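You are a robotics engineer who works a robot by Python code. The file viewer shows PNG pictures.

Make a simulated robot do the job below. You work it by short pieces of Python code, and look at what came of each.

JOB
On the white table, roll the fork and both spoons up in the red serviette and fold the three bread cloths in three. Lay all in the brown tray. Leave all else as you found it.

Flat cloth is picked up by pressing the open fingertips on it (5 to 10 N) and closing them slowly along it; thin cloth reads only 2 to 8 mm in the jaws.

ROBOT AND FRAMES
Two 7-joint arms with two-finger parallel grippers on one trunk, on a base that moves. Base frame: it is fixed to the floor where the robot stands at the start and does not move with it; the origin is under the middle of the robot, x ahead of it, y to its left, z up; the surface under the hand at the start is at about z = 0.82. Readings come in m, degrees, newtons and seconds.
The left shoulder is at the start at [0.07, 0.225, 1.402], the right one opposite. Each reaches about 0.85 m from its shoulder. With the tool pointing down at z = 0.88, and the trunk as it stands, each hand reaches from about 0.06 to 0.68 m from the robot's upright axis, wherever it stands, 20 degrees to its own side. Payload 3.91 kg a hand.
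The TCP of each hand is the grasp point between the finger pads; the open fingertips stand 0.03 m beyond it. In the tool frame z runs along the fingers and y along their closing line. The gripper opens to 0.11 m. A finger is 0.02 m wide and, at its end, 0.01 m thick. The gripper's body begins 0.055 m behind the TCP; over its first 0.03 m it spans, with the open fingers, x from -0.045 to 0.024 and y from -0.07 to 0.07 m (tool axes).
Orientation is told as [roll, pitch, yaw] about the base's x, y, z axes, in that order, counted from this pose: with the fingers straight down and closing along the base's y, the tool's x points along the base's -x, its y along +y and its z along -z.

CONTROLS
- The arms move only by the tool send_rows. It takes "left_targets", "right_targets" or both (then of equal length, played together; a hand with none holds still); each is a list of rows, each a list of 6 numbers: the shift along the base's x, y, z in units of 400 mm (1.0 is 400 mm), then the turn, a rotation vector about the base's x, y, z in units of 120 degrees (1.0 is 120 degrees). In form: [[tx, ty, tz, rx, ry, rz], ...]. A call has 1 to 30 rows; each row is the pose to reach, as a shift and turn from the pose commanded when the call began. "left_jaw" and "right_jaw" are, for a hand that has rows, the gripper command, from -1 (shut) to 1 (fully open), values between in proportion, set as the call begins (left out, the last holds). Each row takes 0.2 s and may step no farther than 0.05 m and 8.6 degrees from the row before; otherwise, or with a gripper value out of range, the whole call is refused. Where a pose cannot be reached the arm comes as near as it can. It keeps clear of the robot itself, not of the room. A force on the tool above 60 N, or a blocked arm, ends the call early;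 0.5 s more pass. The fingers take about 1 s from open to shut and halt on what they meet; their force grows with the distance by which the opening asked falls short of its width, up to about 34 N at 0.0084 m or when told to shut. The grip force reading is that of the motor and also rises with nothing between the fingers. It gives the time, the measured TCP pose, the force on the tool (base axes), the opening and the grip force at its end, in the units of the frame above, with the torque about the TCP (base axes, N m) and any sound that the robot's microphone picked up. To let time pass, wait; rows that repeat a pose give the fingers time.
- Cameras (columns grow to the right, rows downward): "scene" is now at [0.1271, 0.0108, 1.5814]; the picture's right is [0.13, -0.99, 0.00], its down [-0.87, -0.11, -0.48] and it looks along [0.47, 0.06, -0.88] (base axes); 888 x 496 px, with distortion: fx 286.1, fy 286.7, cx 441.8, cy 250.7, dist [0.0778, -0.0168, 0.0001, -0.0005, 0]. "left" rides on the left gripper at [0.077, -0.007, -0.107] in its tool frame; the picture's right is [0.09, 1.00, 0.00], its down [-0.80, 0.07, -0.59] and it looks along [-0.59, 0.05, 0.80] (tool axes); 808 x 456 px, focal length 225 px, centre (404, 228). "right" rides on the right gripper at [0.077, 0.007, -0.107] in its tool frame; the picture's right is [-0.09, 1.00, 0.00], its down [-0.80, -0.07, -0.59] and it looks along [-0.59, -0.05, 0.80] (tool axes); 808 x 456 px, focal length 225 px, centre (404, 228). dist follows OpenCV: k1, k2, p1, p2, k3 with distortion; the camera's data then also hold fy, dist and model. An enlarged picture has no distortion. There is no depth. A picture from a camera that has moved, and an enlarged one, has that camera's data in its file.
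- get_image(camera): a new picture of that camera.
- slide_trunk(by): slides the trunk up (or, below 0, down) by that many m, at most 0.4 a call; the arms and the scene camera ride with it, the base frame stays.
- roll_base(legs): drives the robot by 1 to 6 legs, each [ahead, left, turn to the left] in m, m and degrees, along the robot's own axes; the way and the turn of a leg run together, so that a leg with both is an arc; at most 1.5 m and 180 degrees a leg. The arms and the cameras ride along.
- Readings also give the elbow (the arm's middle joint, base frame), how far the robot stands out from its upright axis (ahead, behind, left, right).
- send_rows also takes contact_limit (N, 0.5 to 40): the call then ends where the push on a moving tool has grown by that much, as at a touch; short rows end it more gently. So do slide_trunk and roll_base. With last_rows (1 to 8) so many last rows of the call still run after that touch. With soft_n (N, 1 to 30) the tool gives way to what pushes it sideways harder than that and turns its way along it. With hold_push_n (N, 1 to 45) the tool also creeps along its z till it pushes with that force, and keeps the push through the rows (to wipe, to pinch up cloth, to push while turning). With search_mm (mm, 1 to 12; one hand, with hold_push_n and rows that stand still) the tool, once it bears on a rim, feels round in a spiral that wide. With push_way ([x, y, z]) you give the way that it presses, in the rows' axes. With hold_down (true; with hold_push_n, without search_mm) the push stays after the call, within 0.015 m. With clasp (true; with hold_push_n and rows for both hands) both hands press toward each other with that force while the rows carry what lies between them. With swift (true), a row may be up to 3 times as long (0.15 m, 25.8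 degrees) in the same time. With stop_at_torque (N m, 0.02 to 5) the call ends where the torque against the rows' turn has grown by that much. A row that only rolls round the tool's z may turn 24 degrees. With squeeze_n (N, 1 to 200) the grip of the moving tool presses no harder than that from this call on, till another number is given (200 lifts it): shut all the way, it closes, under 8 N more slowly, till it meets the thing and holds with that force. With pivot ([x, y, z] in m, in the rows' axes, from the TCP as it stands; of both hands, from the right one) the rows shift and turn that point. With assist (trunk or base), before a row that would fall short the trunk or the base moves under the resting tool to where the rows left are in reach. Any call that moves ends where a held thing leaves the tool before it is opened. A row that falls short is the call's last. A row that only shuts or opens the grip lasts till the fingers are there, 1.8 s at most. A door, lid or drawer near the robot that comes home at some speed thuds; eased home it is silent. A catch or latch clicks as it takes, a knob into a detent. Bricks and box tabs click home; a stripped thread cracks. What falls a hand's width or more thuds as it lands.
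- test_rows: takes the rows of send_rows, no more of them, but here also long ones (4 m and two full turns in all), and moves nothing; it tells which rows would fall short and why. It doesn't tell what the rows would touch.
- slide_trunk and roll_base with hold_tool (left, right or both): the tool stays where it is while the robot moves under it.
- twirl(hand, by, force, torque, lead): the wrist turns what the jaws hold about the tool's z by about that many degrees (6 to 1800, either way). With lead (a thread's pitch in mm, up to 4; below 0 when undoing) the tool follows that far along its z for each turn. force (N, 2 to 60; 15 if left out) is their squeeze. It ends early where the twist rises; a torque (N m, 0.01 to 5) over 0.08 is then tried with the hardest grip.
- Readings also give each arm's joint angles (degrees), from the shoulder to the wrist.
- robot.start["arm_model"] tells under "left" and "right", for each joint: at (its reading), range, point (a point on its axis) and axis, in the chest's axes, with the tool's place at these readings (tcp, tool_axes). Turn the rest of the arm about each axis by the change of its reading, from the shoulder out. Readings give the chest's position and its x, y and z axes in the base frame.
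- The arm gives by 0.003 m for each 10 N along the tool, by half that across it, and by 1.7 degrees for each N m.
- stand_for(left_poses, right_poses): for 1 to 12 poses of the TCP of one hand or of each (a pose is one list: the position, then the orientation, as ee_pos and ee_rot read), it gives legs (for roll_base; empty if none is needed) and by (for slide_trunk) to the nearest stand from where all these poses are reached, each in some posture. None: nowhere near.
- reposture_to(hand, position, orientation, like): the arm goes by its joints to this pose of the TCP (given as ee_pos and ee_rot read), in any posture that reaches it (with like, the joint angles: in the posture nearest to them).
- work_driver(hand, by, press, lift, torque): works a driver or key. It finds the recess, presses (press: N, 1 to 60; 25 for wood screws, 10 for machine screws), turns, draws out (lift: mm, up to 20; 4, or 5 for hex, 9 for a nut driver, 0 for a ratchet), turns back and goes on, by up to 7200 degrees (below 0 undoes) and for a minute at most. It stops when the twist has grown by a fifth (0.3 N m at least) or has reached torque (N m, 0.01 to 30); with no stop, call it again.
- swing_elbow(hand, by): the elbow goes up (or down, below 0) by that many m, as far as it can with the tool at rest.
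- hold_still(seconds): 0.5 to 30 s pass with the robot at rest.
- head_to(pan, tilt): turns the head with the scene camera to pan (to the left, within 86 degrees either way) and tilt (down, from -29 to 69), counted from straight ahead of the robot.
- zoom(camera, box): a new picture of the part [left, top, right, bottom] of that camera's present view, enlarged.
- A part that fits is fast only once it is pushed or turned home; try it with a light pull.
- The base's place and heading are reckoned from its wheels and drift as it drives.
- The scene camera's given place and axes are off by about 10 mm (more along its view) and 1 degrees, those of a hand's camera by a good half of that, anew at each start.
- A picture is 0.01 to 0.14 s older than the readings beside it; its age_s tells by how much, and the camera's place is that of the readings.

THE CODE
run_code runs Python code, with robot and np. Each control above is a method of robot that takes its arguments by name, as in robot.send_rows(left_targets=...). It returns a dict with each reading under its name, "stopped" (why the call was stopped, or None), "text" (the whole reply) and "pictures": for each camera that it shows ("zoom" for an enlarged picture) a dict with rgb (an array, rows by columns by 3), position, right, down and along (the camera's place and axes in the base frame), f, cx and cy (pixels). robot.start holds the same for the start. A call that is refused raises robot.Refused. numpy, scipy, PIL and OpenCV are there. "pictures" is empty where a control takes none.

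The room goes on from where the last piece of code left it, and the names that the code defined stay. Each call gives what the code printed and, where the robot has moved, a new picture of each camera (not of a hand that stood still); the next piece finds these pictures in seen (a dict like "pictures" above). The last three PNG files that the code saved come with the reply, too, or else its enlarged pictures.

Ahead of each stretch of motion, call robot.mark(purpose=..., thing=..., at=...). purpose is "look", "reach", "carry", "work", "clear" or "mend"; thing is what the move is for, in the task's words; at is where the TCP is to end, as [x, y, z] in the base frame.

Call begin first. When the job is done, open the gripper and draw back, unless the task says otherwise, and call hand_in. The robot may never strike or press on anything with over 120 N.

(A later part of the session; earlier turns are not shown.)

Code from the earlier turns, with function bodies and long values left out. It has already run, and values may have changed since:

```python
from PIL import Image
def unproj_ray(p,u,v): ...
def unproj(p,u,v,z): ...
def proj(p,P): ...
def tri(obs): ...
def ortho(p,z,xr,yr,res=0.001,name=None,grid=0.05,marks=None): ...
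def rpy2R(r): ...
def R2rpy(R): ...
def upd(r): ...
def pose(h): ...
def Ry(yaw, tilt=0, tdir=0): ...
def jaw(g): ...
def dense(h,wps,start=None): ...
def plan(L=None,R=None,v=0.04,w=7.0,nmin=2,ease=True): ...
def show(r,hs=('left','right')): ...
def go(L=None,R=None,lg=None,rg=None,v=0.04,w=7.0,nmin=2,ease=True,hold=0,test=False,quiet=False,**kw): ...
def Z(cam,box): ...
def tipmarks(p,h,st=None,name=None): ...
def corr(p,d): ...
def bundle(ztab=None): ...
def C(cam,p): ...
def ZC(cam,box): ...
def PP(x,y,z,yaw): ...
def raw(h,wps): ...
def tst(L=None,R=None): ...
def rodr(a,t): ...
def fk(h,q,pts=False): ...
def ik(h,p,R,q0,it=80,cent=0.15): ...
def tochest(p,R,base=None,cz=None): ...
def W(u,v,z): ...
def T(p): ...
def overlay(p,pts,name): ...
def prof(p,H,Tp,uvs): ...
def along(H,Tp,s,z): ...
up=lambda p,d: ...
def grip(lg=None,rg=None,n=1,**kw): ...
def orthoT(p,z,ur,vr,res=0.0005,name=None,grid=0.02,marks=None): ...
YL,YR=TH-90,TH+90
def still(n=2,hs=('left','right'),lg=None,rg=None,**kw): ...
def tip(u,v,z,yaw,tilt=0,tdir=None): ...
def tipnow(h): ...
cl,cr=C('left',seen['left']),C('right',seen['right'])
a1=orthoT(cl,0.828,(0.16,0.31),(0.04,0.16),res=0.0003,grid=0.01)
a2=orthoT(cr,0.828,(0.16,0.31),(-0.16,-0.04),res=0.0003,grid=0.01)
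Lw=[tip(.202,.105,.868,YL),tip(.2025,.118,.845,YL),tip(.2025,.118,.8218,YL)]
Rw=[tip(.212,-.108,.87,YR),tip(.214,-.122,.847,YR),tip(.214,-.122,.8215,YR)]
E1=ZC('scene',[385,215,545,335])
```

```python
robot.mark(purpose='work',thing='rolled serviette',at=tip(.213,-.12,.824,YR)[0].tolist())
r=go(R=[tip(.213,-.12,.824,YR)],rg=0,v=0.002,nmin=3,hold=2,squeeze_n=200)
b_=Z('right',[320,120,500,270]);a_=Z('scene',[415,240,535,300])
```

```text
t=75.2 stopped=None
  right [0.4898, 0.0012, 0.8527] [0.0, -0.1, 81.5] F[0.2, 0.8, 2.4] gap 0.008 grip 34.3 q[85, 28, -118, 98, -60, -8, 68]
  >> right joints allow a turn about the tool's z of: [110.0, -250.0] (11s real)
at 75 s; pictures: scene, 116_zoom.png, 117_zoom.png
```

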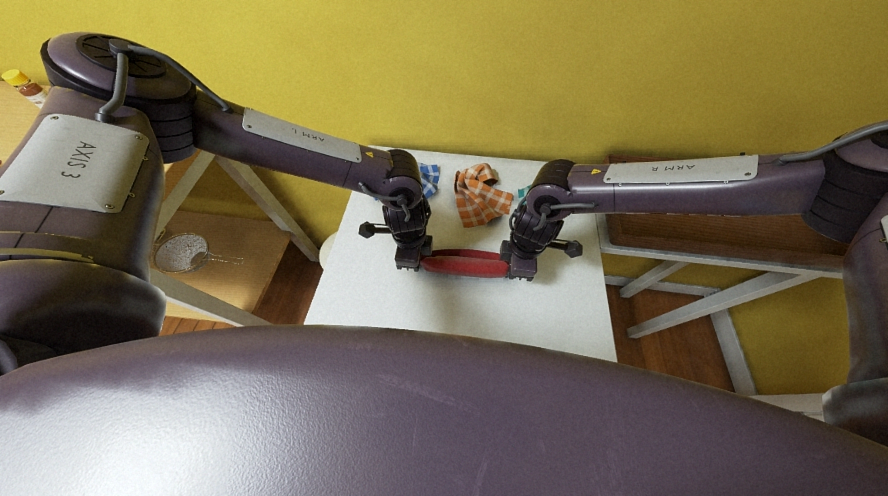

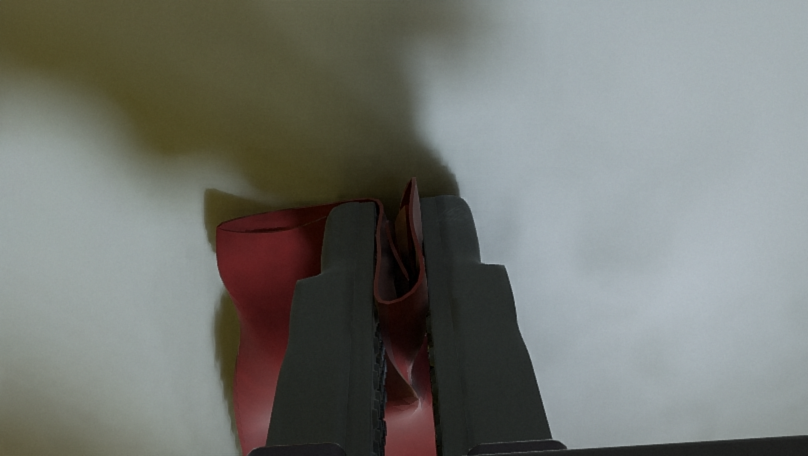

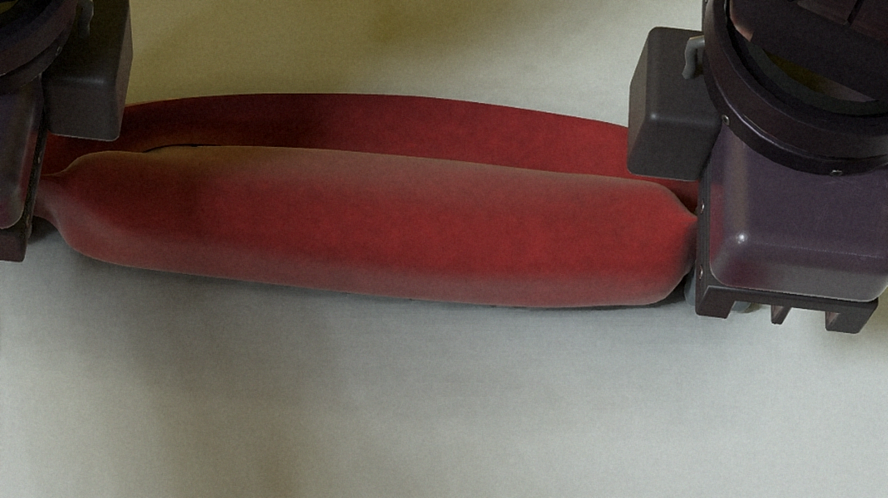

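```python
Lw=[tip(.2025,.117,.84,YL),tip(.195,.116,.875,YL,4),tip(.18,.116,.9,YL,10)];Rw=[tip(.211,-.119,.84,YR),tip(.2,-.118,.875,YR,4),tip(.182,-.118,.9,YR,10)]
robot.mark(purpose='work',thing='rolled serviette',at=Lw[-1][0].tolist())
r=go(Lw,Rw,lg=0,rg=0,v=0.012,w=4,squeeze_n=200)
E1=ZC('scene',[385,215,545,335])
Image.fromarray(E1['rgb']).save('o1.png')
Image.fromarray(Z('left',[320,110,500,270])['rgb']).save('a.png');Image.fromarray(Z('right',[320,110,500,270])['rgb']).save('b.png')
```

```text
t=77.4 stopped=None
  left [0.4881, 0.2408, 0.9282] [10.0, 0.2, -98.9] F[0.2, 2.2, 0.0] gap 0.0034 grip 34.2 q[97, 34, -120, 121, -64, -18, 83]
  right [0.455, 0.0085, 0.9291] [-9.9, 0.1, 81.3] F[1.9, 0.0, 1.5] gap 0.008 grip 33.5 q[94, 34, -116, 120, -67, -19, 83]
  >> left joints allow a turn about the tool's z of: [260.0, -90.0] | right joints allow a turn about the tool's z of: [90.0, -260.0] (17s real)
at 79 s; pictures: scene, right, left, o1.png, a.png, b.png
```

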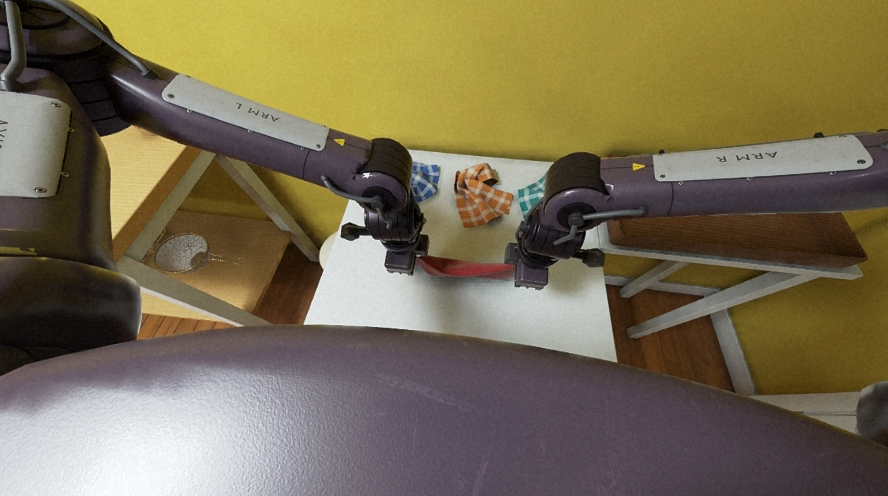

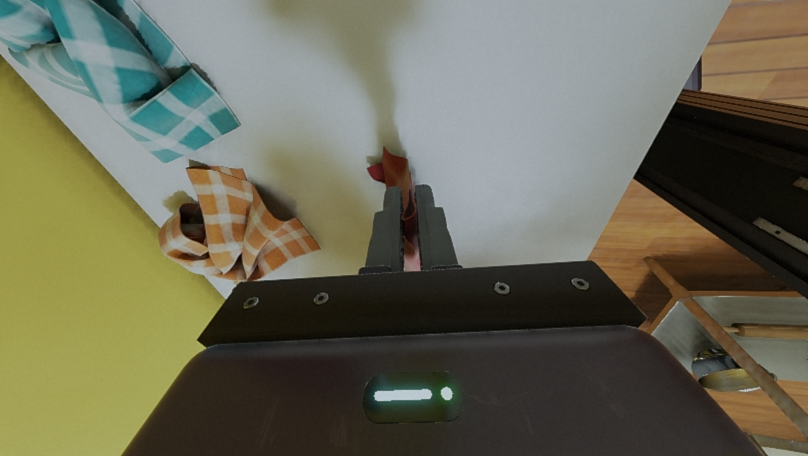

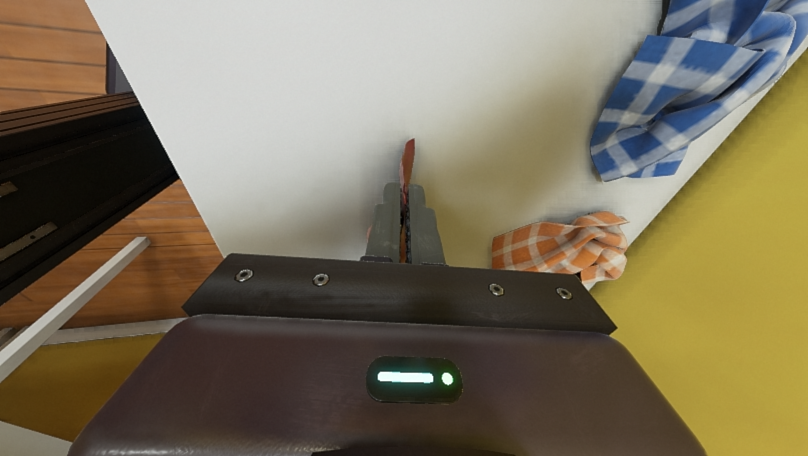

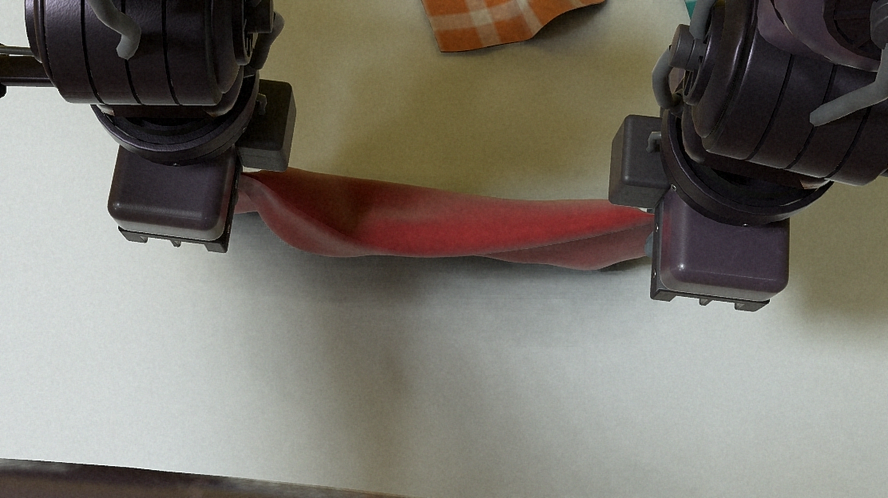

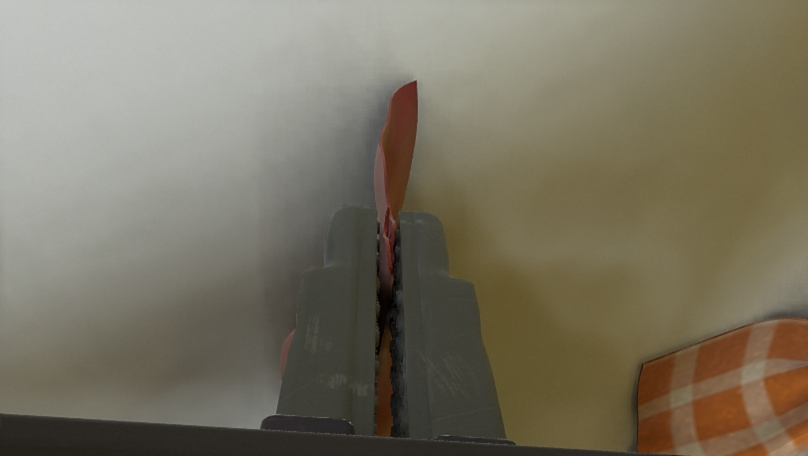

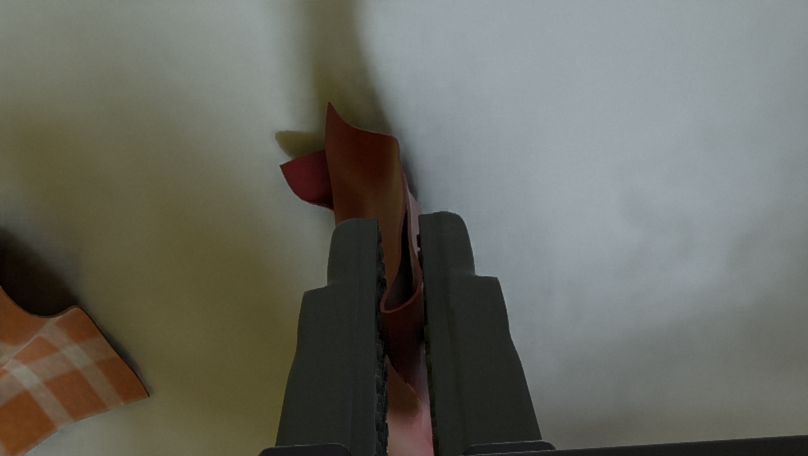

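```python
path=[(.212,.892,4),(.24,.868,-5),(.258,.842,-12),(.263,.829,-15)]
Lw=[tip(u,.116,z,YL,t) for u,z,t in path];Rw=[tip(u,-.118,z,YR,t) for u,z,t in path]
tst(Lw,Rw)
robot.mark(purpose='work',thing='rolled serviette',at=Lw[-1][0].tolist())
r=go(Lw,Rw,v=0.014,w=4)
E1=ZC('scene',[385,215,545,335])
orthoT(E1,0.83,(0.14,0.34),(-0.18,0.18),res=0.0004,name='o1.png')
Image.fromarray(Z('left',[320,110,500,270])['rgb']).save('a.png');Image.fromarray(Z('right',[320,110,500,270])['rgb']).save('b.png')
```

```text
every row is in reach
t=86.8 stopped=None
  left [0.5836, 0.2252, 0.8585] [-14.8, -0.1, -98.8] F[0.1, 2.1, 0.8] gap 0.0034 grip 34.3 q[87, 15, -122, 70, -66, 20, 56]
  right [0.5486, -0.0057, 0.8585] [14.9, 0.2, 81.4] F[-0.5, 1.8, 0.7] gap 0.008 grip 33.7 q[84, 16, -117, 68, -70, 17, 54]
  >> left joints allow a turn about the tool's z of: [240.0, -120.0] | right joints allow a turn about the tool's z of: [120.0, -240.0] (30s real)
at 87 s; pictures: scene, right, left, o1.png, a.png, b.png
```

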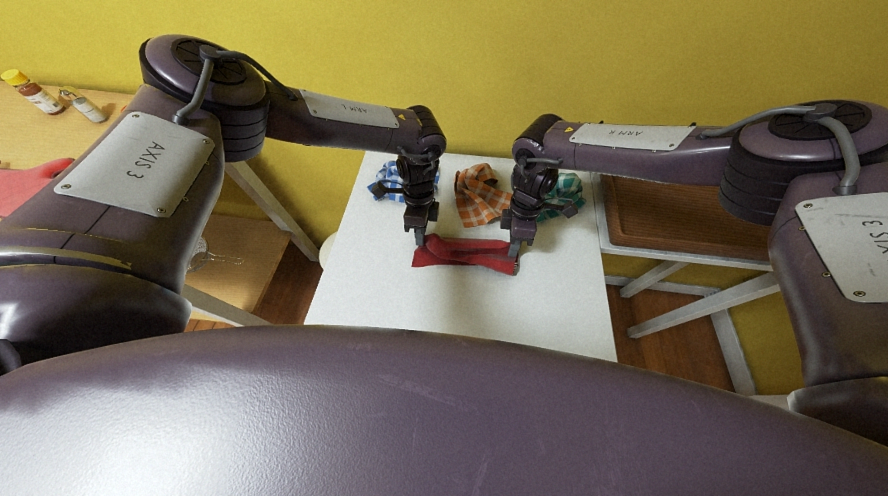

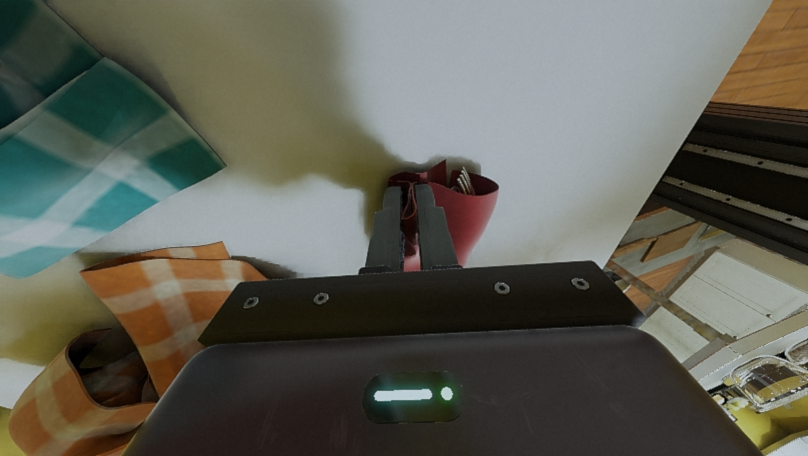

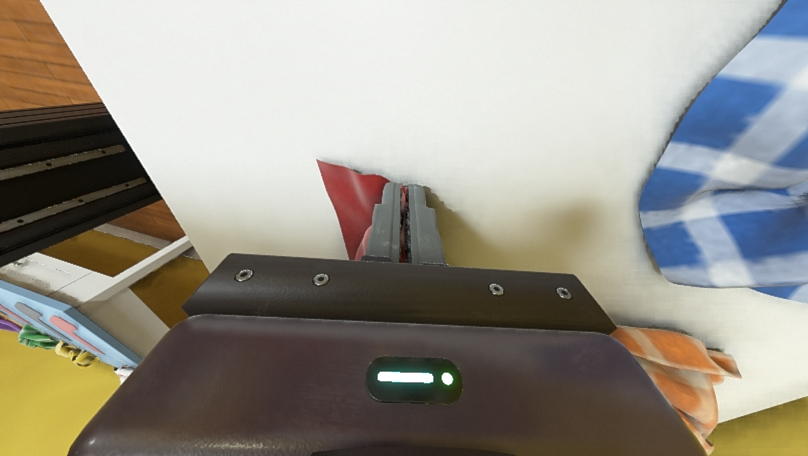

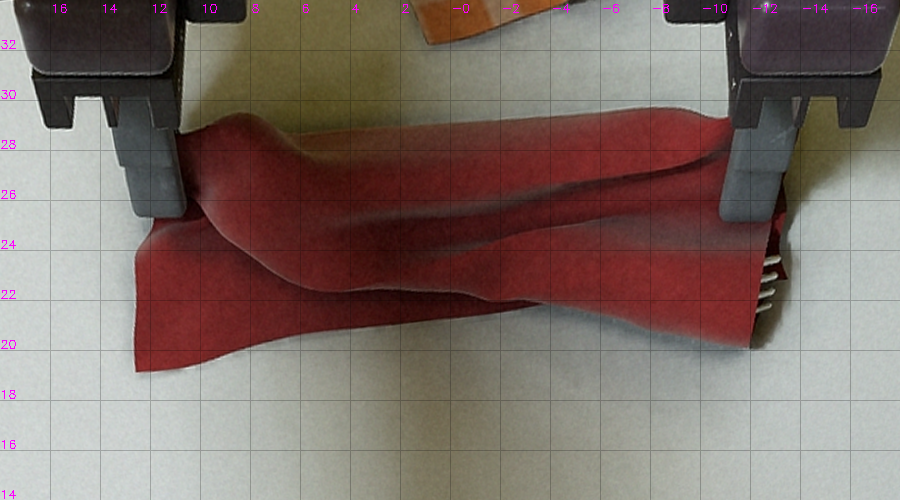

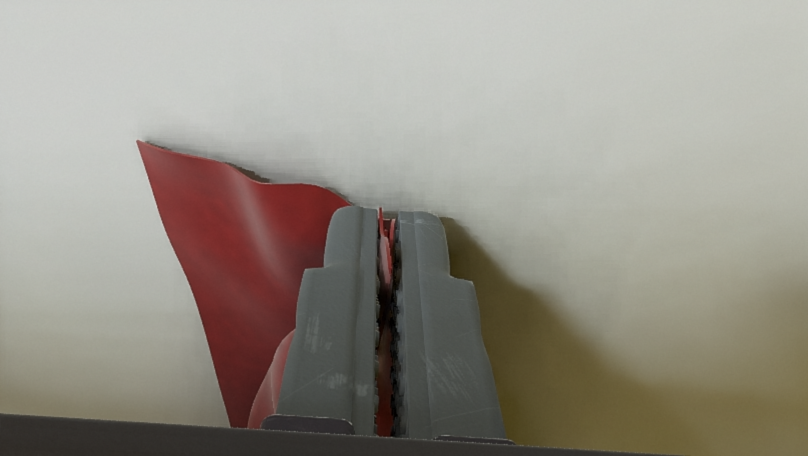

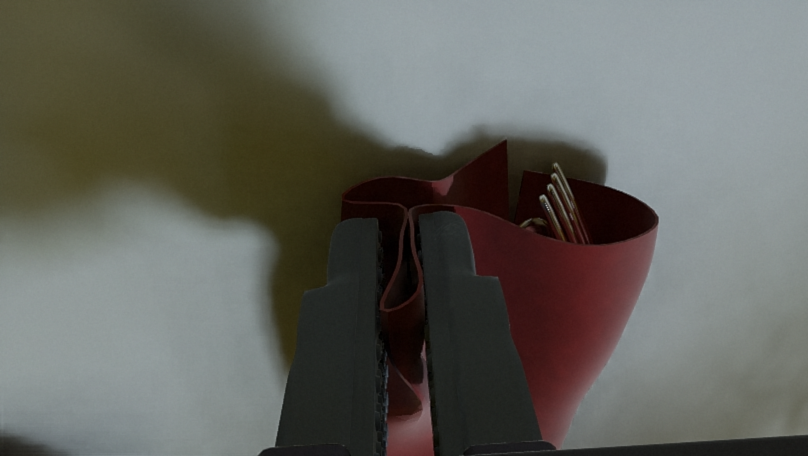

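```python
a_=Z('scene',[470,232,535,282]);b_=Z('right',[370,145,510,285]);c_=Z('scene',[405,225,475,275])
```

```text
at 87 s; pictures: 130_zoom.png, 131_zoom.png, 132_zoom.png
```

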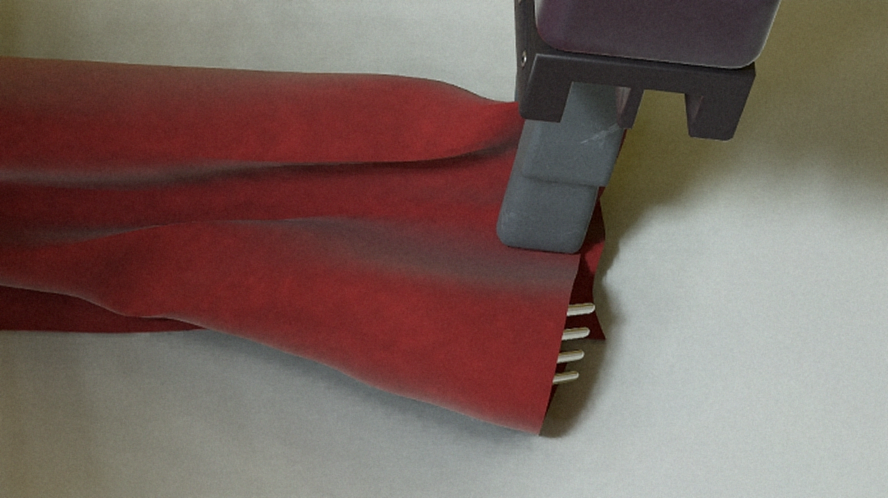

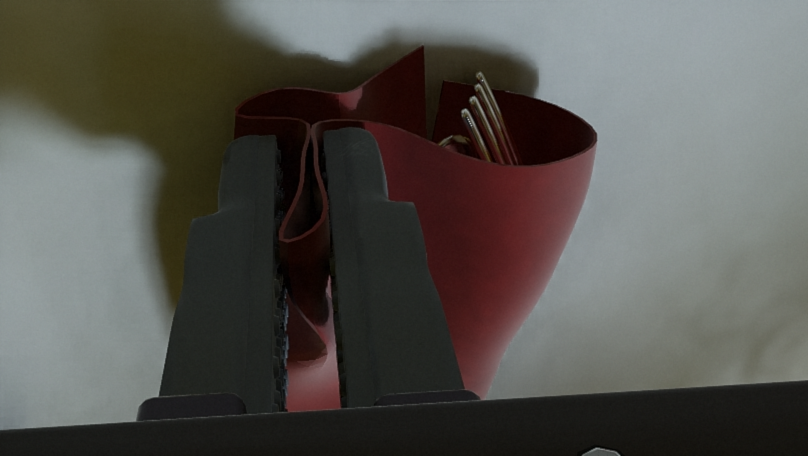

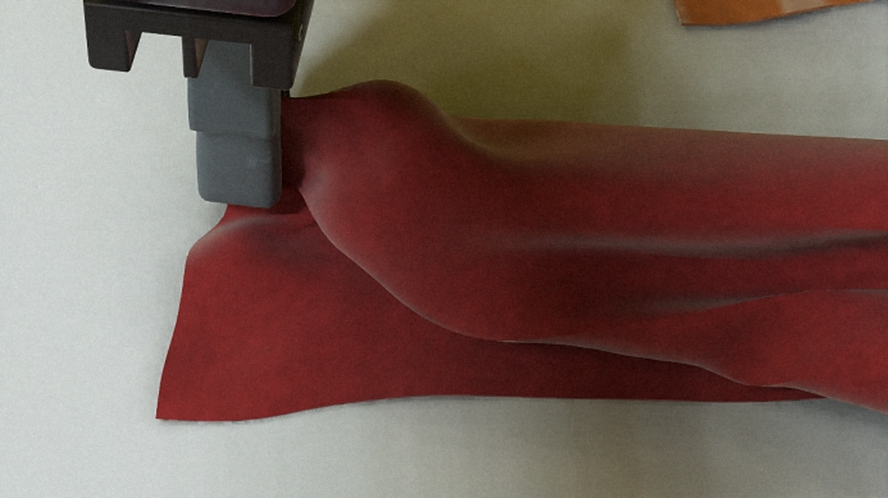

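```python
path=[(.268,.865,-10),(.28,.908,-5),(.272,.9,0),(.248,.865,6),(.222,.832,10)]
Lw=[tip(u,.116,z,YL,t) for u,z,t in path];Rw=[tip(u,-.118,z,YR,t) for u,z,t in path]
robot.mark(purpose='mend',thing='red serviette',at=Lw[-1][0].tolist())
r=go(Lw,Rw,v=0.018,w=4)
def look(box=[385,215,545,335],ur=(0.1,0.36),vr=(-0.2,0.2),z=0.825,res=0.00045,hands=True,hb=[300,90,520,270]):
    global E1
    E1=ZC('scene',box);orthoT(E1,z,ur,vr,res=res,name='o1.png')
    if hands:
        Image.fromarray(Z('left',hb)['rgb']).save('a.png');Image.fromarray(Z('right',hb)['rgb']).save('b.png')
look()
```

```text
t=89.7 stopped=None
  left [0.5296, 0.2334, 0.8612] [9.8, 0.0, -98.6] F[1.5, 2.9, 1.3] gap 0.0034 grip 33.6 q[89, 29, -123, 106, -54, -19, 73]
  right [0.4941, 0.0016, 0.8615] [-9.8, -0.4, 81.1] F[-0.5, -0.8, 0.8] gap 0.008 grip 34.3 q[86, 31, -119, 105, -57, -20, 72]
  >> left joints allow a turn about the tool's z of: [250.0, -110.0] | right joints allow a turn about the tool's z of: [110.0, -260.0] (24s real)
at 90 s; pictures: scene, right, left, o1.png, a.png, b.png
```

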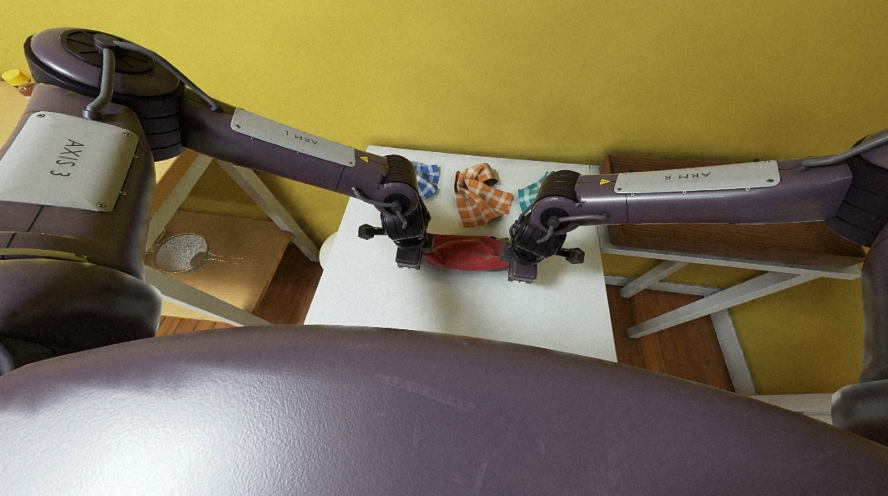

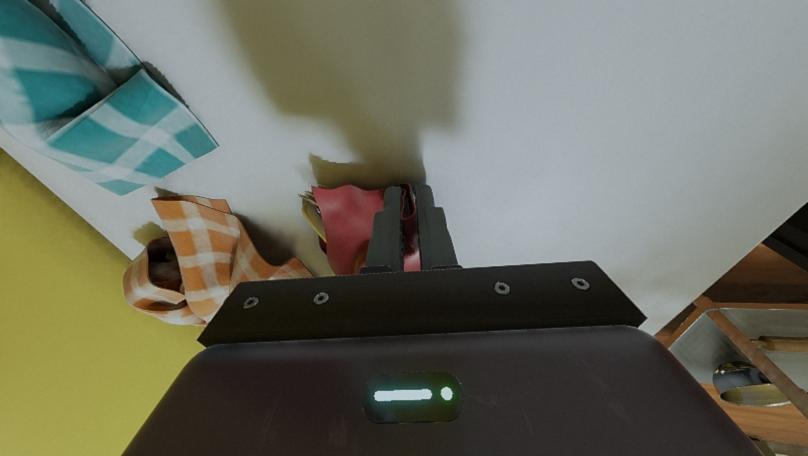

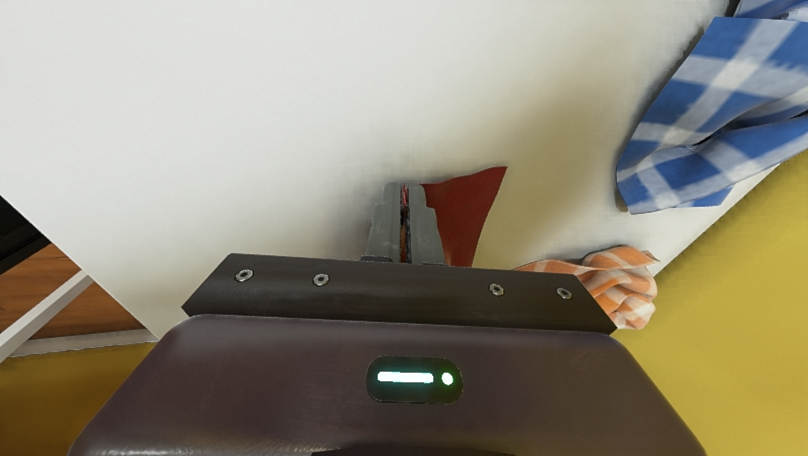

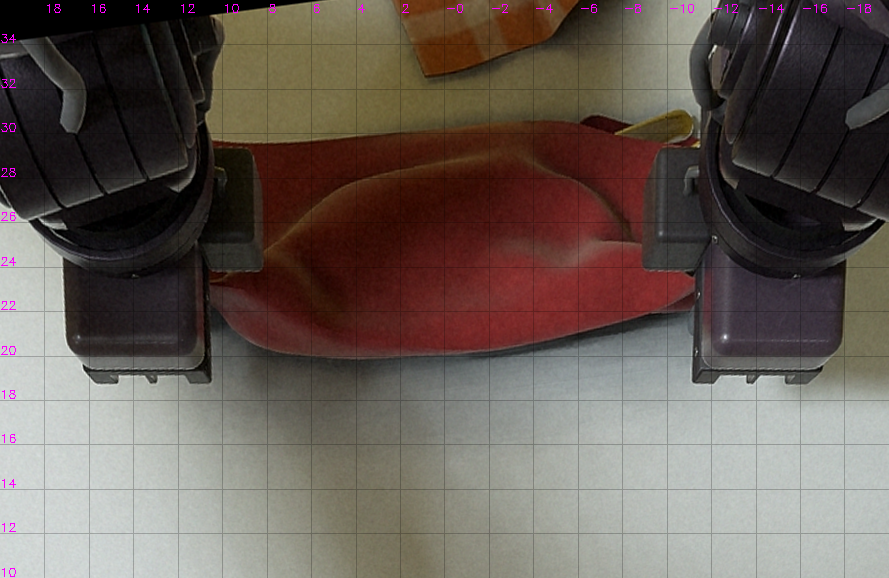

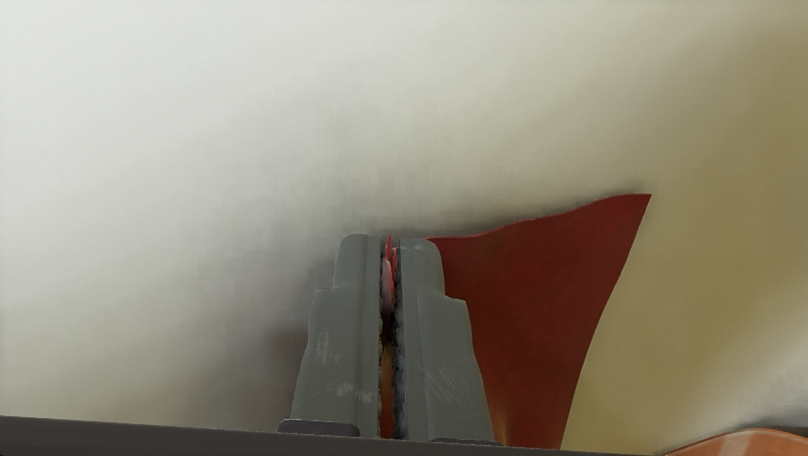

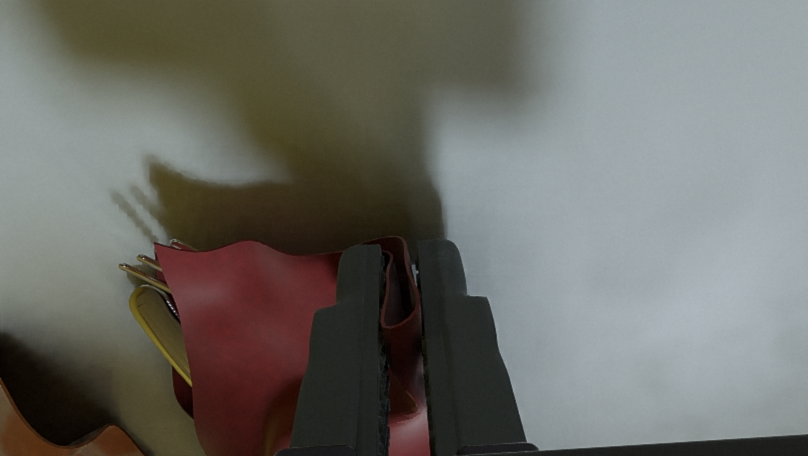

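```python
cl=C('left',seen['left'])
print(T(unproj(cl,507,166,.822)),T(unproj(cl,492,205,.822)),T(unproj(cl,440,182,.824)))
robot.mark(purpose='mend',thing='red serviette',at=W(.275,.112,.8515).tolist())
r=grip(lg=0.03)
r=go(L=[tip(.219,.122,.866,YL,6),tip(.262,.118,.868,YL,0),tip(.273,.113,.842,YL,0)],v=0.025)
cl=C('left',robot.get_image(camera='left')['pictures']['left'])
orthoT(cl,0.822,(0.18,0.34),(0.06,0.18),res=0.0003,grid=0.01,name='a.png')
```

```text
[0.2977 0.1359 0.822 ] [0.2975 0.1028 0.822 ] [0.2481 0.1238 0.824 ]
t=90.6 stopped=None
  left [0.5296, 0.2343, 0.8615] [9.7, 0.0, -98.6] F[1.1, 1.6, 2.1] gap 0.0304 grip 0.1 q[89, 30, -123, 106, -54, -19, 73]
t=92.2 stopped=None
  left [0.5848, 0.2214, 0.8708] [-0.2, -0.1, -98.7] F[2.1, 2.3, 0.8] gap 0.0304 grip 0.1 q[90, 23, -120, 87, -60, 1, 64]
  >> left joints allow a turn about the tool's z of: [250.0, -120.0] (12s real)
at 92 s; pictures: scene, left, a.png
```

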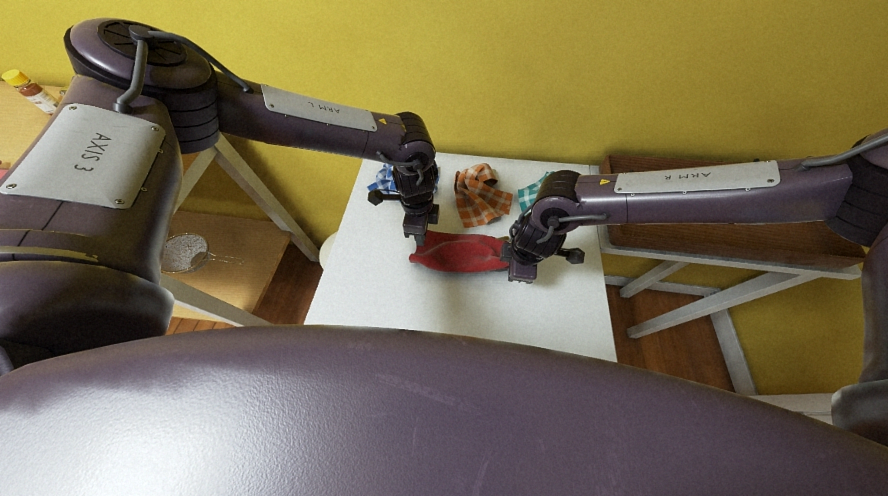

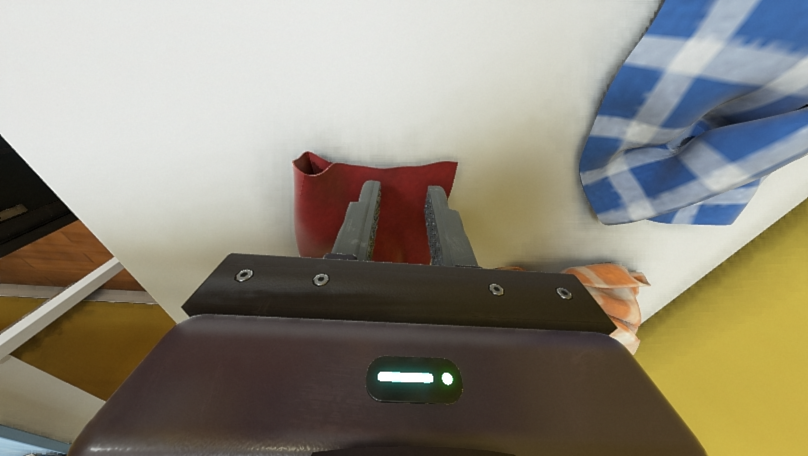

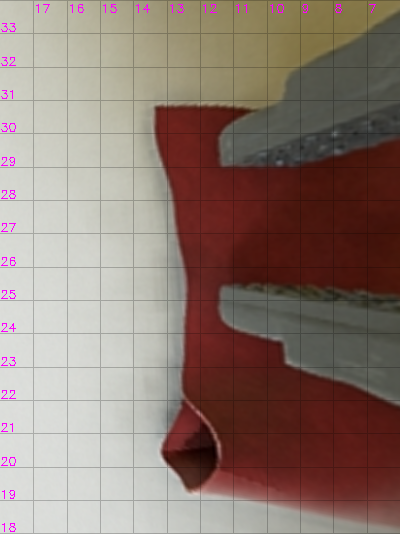

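```python
def pinch(hs,push=7,sq=200):
    r=still(3,hs,hold_push_n=push)
    return still(1,hs,lg=0 if 'left' in hs else None,rg=0 if 'right' in hs else None,hold_push_n=push,squeeze_n=sq)
robot.mark(purpose='mend',thing='red serviette',at=W(.286,.114,.8515).tolist())
r=go(L=[tip(.285,.114,.834,YL),tip(.286,.114,.823,YL)],v=0.012,nmin=3)
r=pinch(('left',),sq=20)
a_=Z('left',[300,120,500,270])
```

```text
t=93.4 stopped=None
  left [0.5979, 0.2214, 0.8536] [0.4, 0.0, -98.7] F[0.3, 0.9, 1.6] gap 0.0304 grip 0.1 q[88, 22, -121, 82, -58, 1, 62]
  >> left joints allow a turn about the tool's z of: [250.0, -120.0] (9s real)
t=94.1 stopped=None
  left [0.5981, 0.2211, 0.8516] [0.4, 0.0, -98.6] F[0.3, 0.2, 5.2] gap 0.0304 grip 0.2 q[87, 21, -121, 82, -58, 1, 62]
t=96.5 stopped=None
  left [0.5992, 0.2211, 0.8515] [0.4, -0.1, -98.6] F[2.4, 0.6, 7.6] gap 0.0019 grip 20.9 q[87, 21, -121, 82, -58, 1, 62]
at 97 s; pictures: scene, left, 145_zoom.png
```

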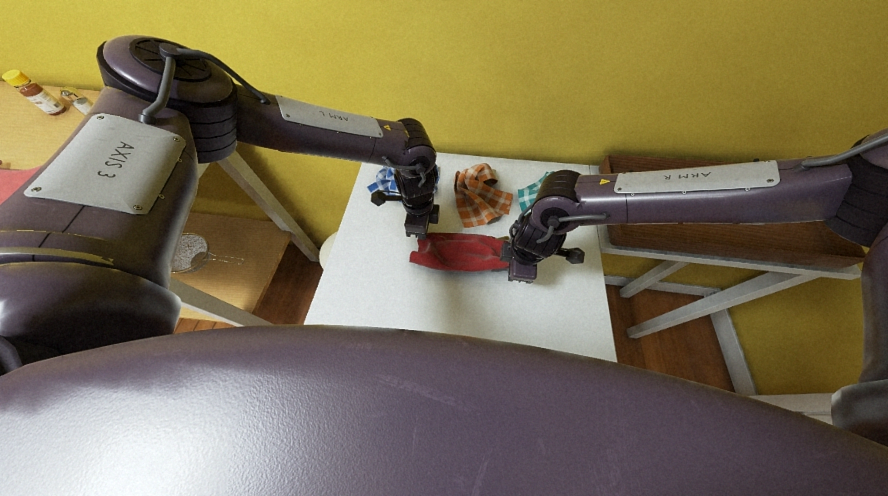

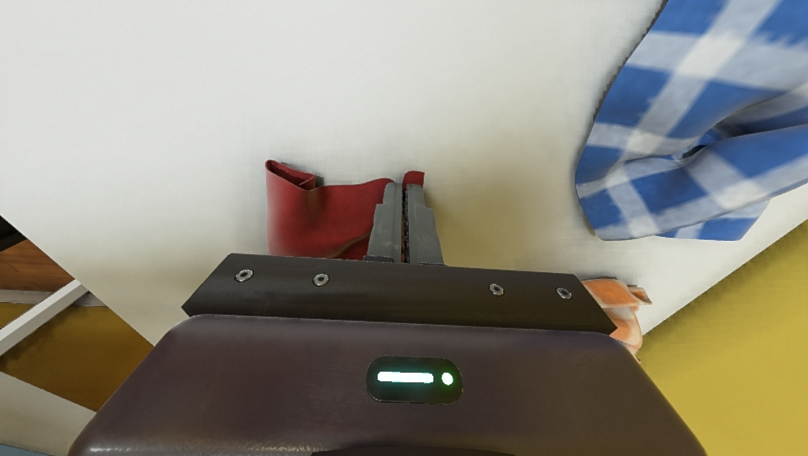

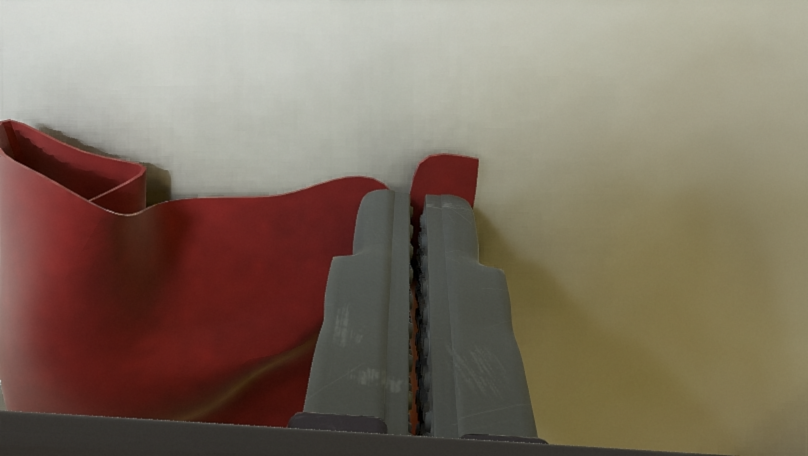

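```python
Lw=[tip(.275,.113,.87,YL),tip(.25,.111,.93,YL),tip(.245,.11,1.0,YL),tip(.25,.11,1.035,YL)]
Rw=[tip(.222,-.117,.845,YR,8),tip(.225,-.116,.87,YR,5),tip(.235,-.115,.92,YR,0),tip(.245,-.115,.955,YR,0)]
tst(Lw,Rw)
robot.mark(purpose='mend',thing='red serviette',at=Lw[-1][0].tolist())
r=go(Lw,Rw,v=0.018,w=4)
E1=ZC('scene',[375,195,555,335])
```

```text
every row is in reach
t=100.4 stopped=None
  left [0.5605, 0.223, 1.062] [-0.3, 0.1, -99.0] F[1.5, 2.0, -0.6] gap 0.0019 grip 20.6 q[116, 29, -115, 106, -72, 18, 74]
  right [0.5228, 0.0017, 0.9847] [-0.2, 0.4, 81.2] F[0.0, -0.2, -0.5] gap 0.008 grip 34.1 q[102, 29, -114, 104, -71, 6, 73]
  >> left joints allow a turn about the tool's z of: [260.0, -100.0] | right joints allow a turn about the tool's z of: [100.0, -260.0] (30s real)
at 101 s; pictures: scene, right, left, 149_zoom.png
```

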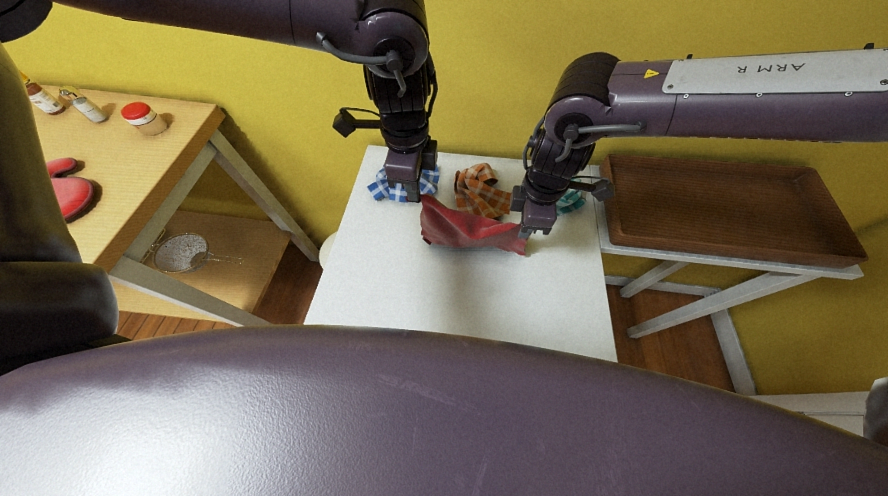

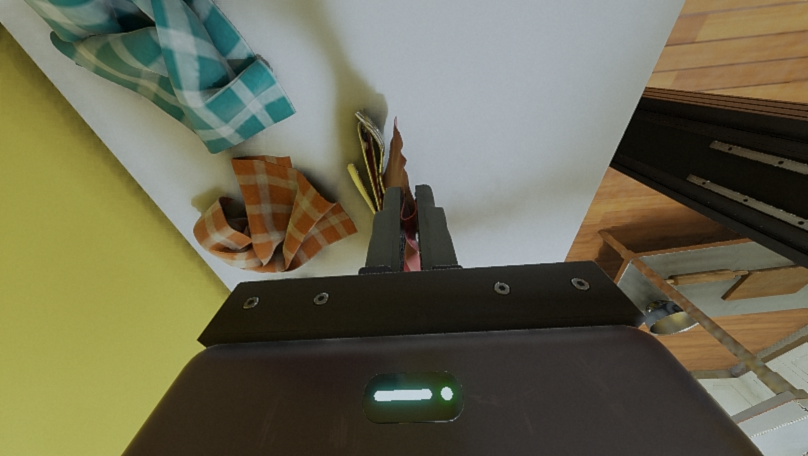

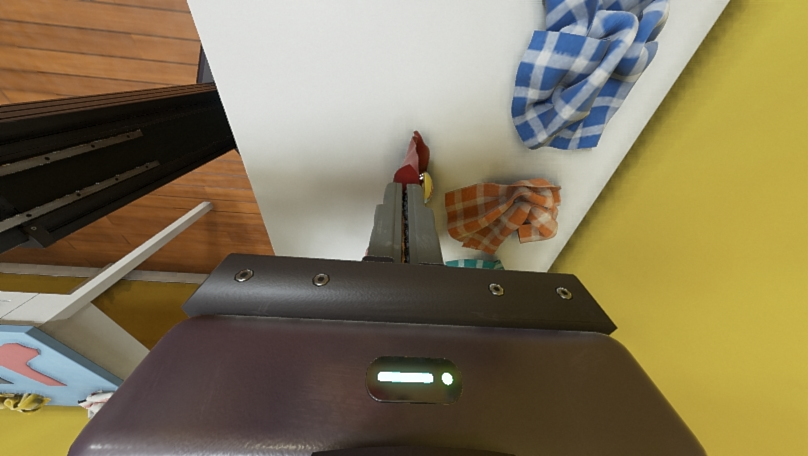

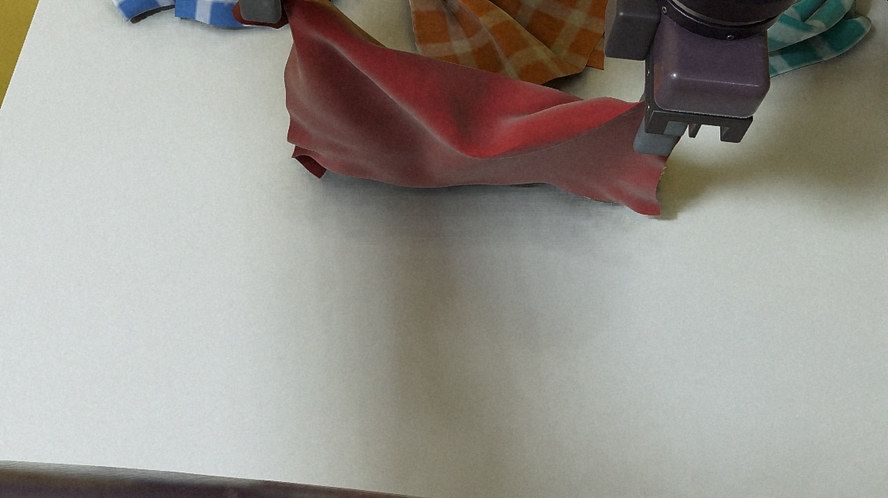

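```python
a_=ZC('left',[350,110,480,230]);b_=ZC('right',[320,95,470,255])
```

```text
at 101 s; pictures: 151_zoom.png, 152_zoom.png
```

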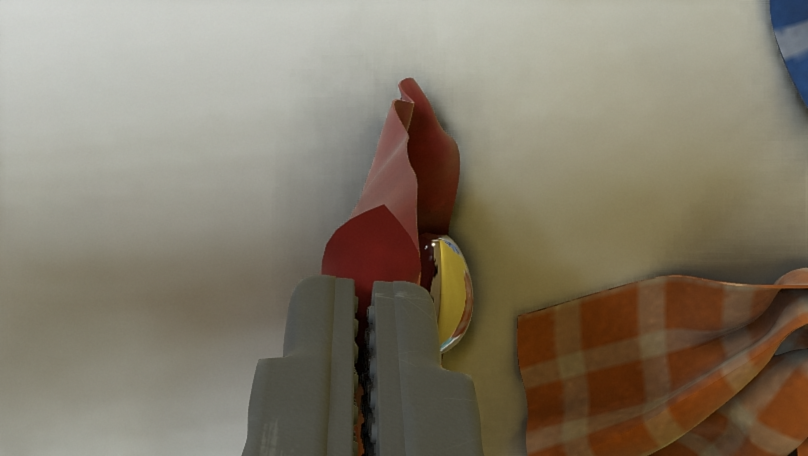

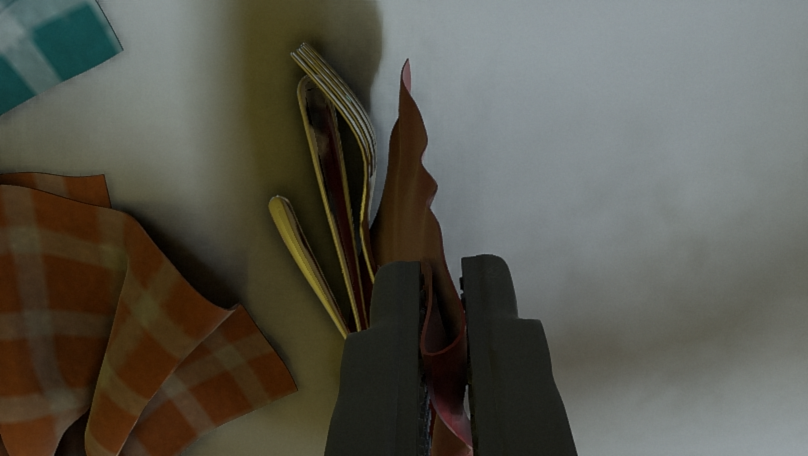

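```python
Lw=[tip(.2,.11,1.062,YL),tip(.12,.11,1.08,YL,-5),tip(.125,.11,1.06,YL,-5),tip(.17,.11,1.02,YL),tip(.22,.11,.985,YL)]
Rw=[tip(.195,-.115,.982,YR),tip(.115,-.115,1.0,YR,-5),tip(.12,-.115,.98,YR,-5),tip(.17,-.115,.945,YR),tip(.22,-.115,.92,YR)]
t_=tst(Lw,Rw)
if 'every row' in t_['text']:
    robot.mark(purpose='mend',thing='red serviette',at=Lw[-1][0].tolist())
    r=go(Lw,Rw,v=0.028,w=4)
    a_=ZC('scene',[375,195,555,335]);b_=ZC('right',[300,90,520,270])
```

```text
every row is in reach
t=103.4 stopped=None
  left [0.5316, 0.2275, 1.0156] [0.2, 0.1, -98.8] F[0.5, 0.4, 2.1] gap 0.0019 grip 21.2 q[115, 29, -122, 112, -64, 12, 80]
  right [0.4978, 0.0046, 0.9501] [0.1, -0.1, 81.4] F[0.5, 1.1, 1.6] gap 0.008 grip 34.1 q[103, 28, -121, 107, -63, 4, 76]
  >> left joints allow a turn about the tool's z of: [260.0, -90.0] | right joints allow a turn about the tool's z of: [100.0, -260.0] (13s real)
at 104 s; pictures: scene, right, left, 155_zoom.png, 156_zoom.png
```

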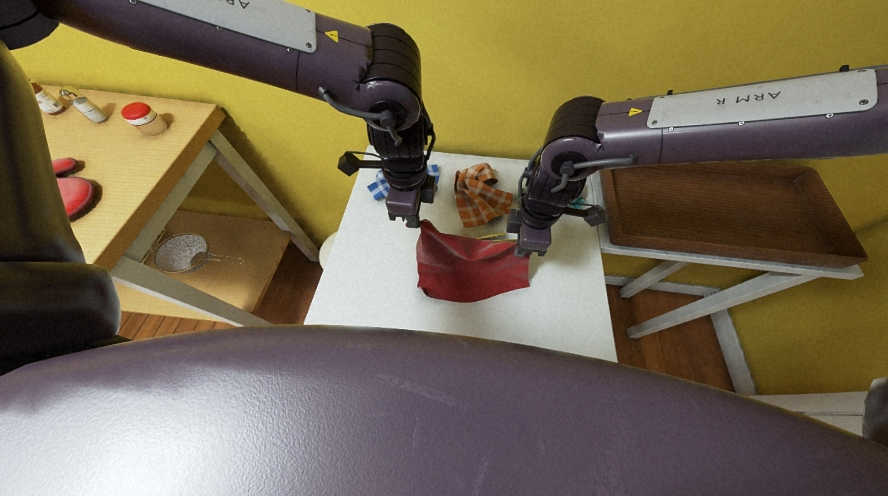

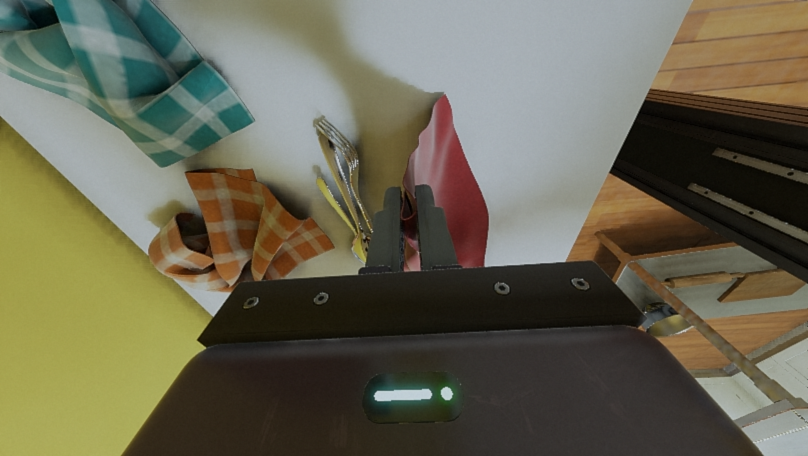

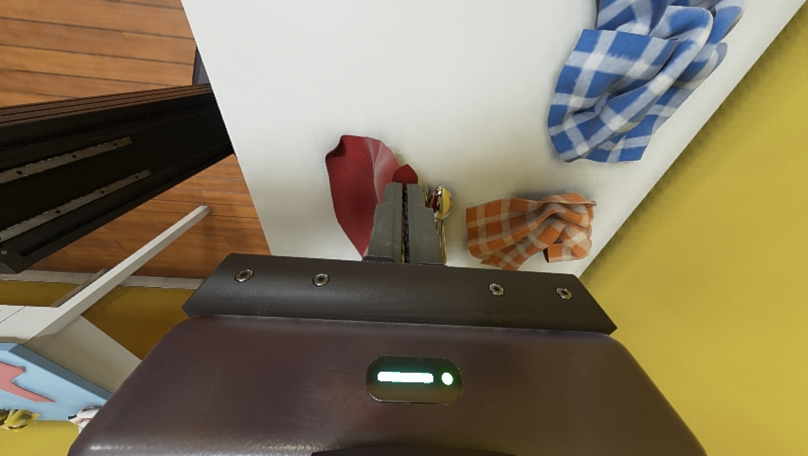

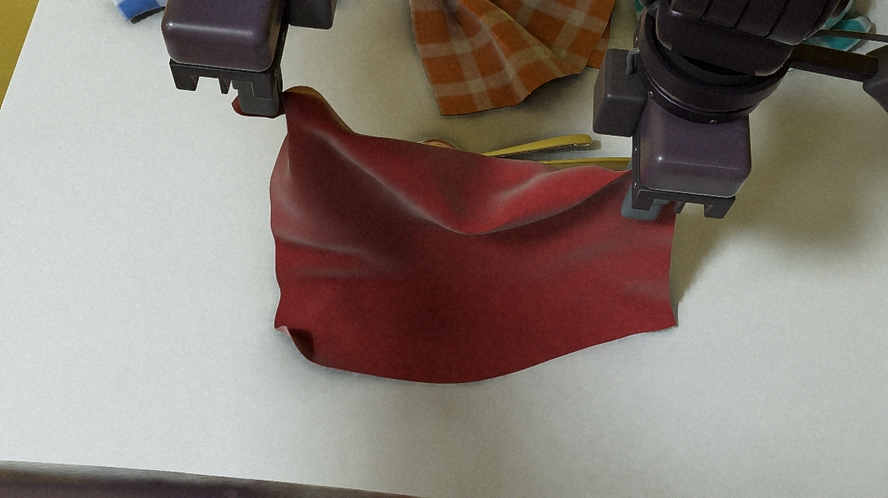

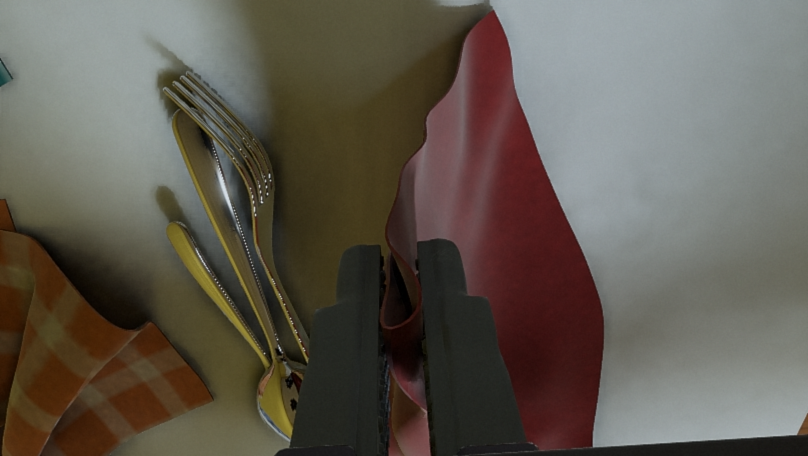

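```python
X,e=tri([(a_,677,325),(b_,492,10)]);print(T(X),e)
cl=C('left',seen['left'])
for uv in [(326,152),(342,135)]:
    X,e=tri([(a_,275,325),(cl,*uv)]);print(T(X),e)
z1_=ZC('left',[310,120,470,270]);z2_=ZC('right',[380,80,480,220]);z3_=ZC('scene',[490,240,550,300])
```

```text
[ 0.1827 -0.1637  0.8215] [array([-0.8, -0.6]), array([ 1.1, -2.1])]
[0.1317 0.0956 0.865 ] [array([ 2.2, -1.1]), array([-0.9, -1.2])]
[0.1438 0.1032 0.8275] [array([-1.5,  0.9]), array([0.5, 0.8])]
at 104 s; pictures: 158_zoom.png, 159_zoom.png, 160_zoom.png
```

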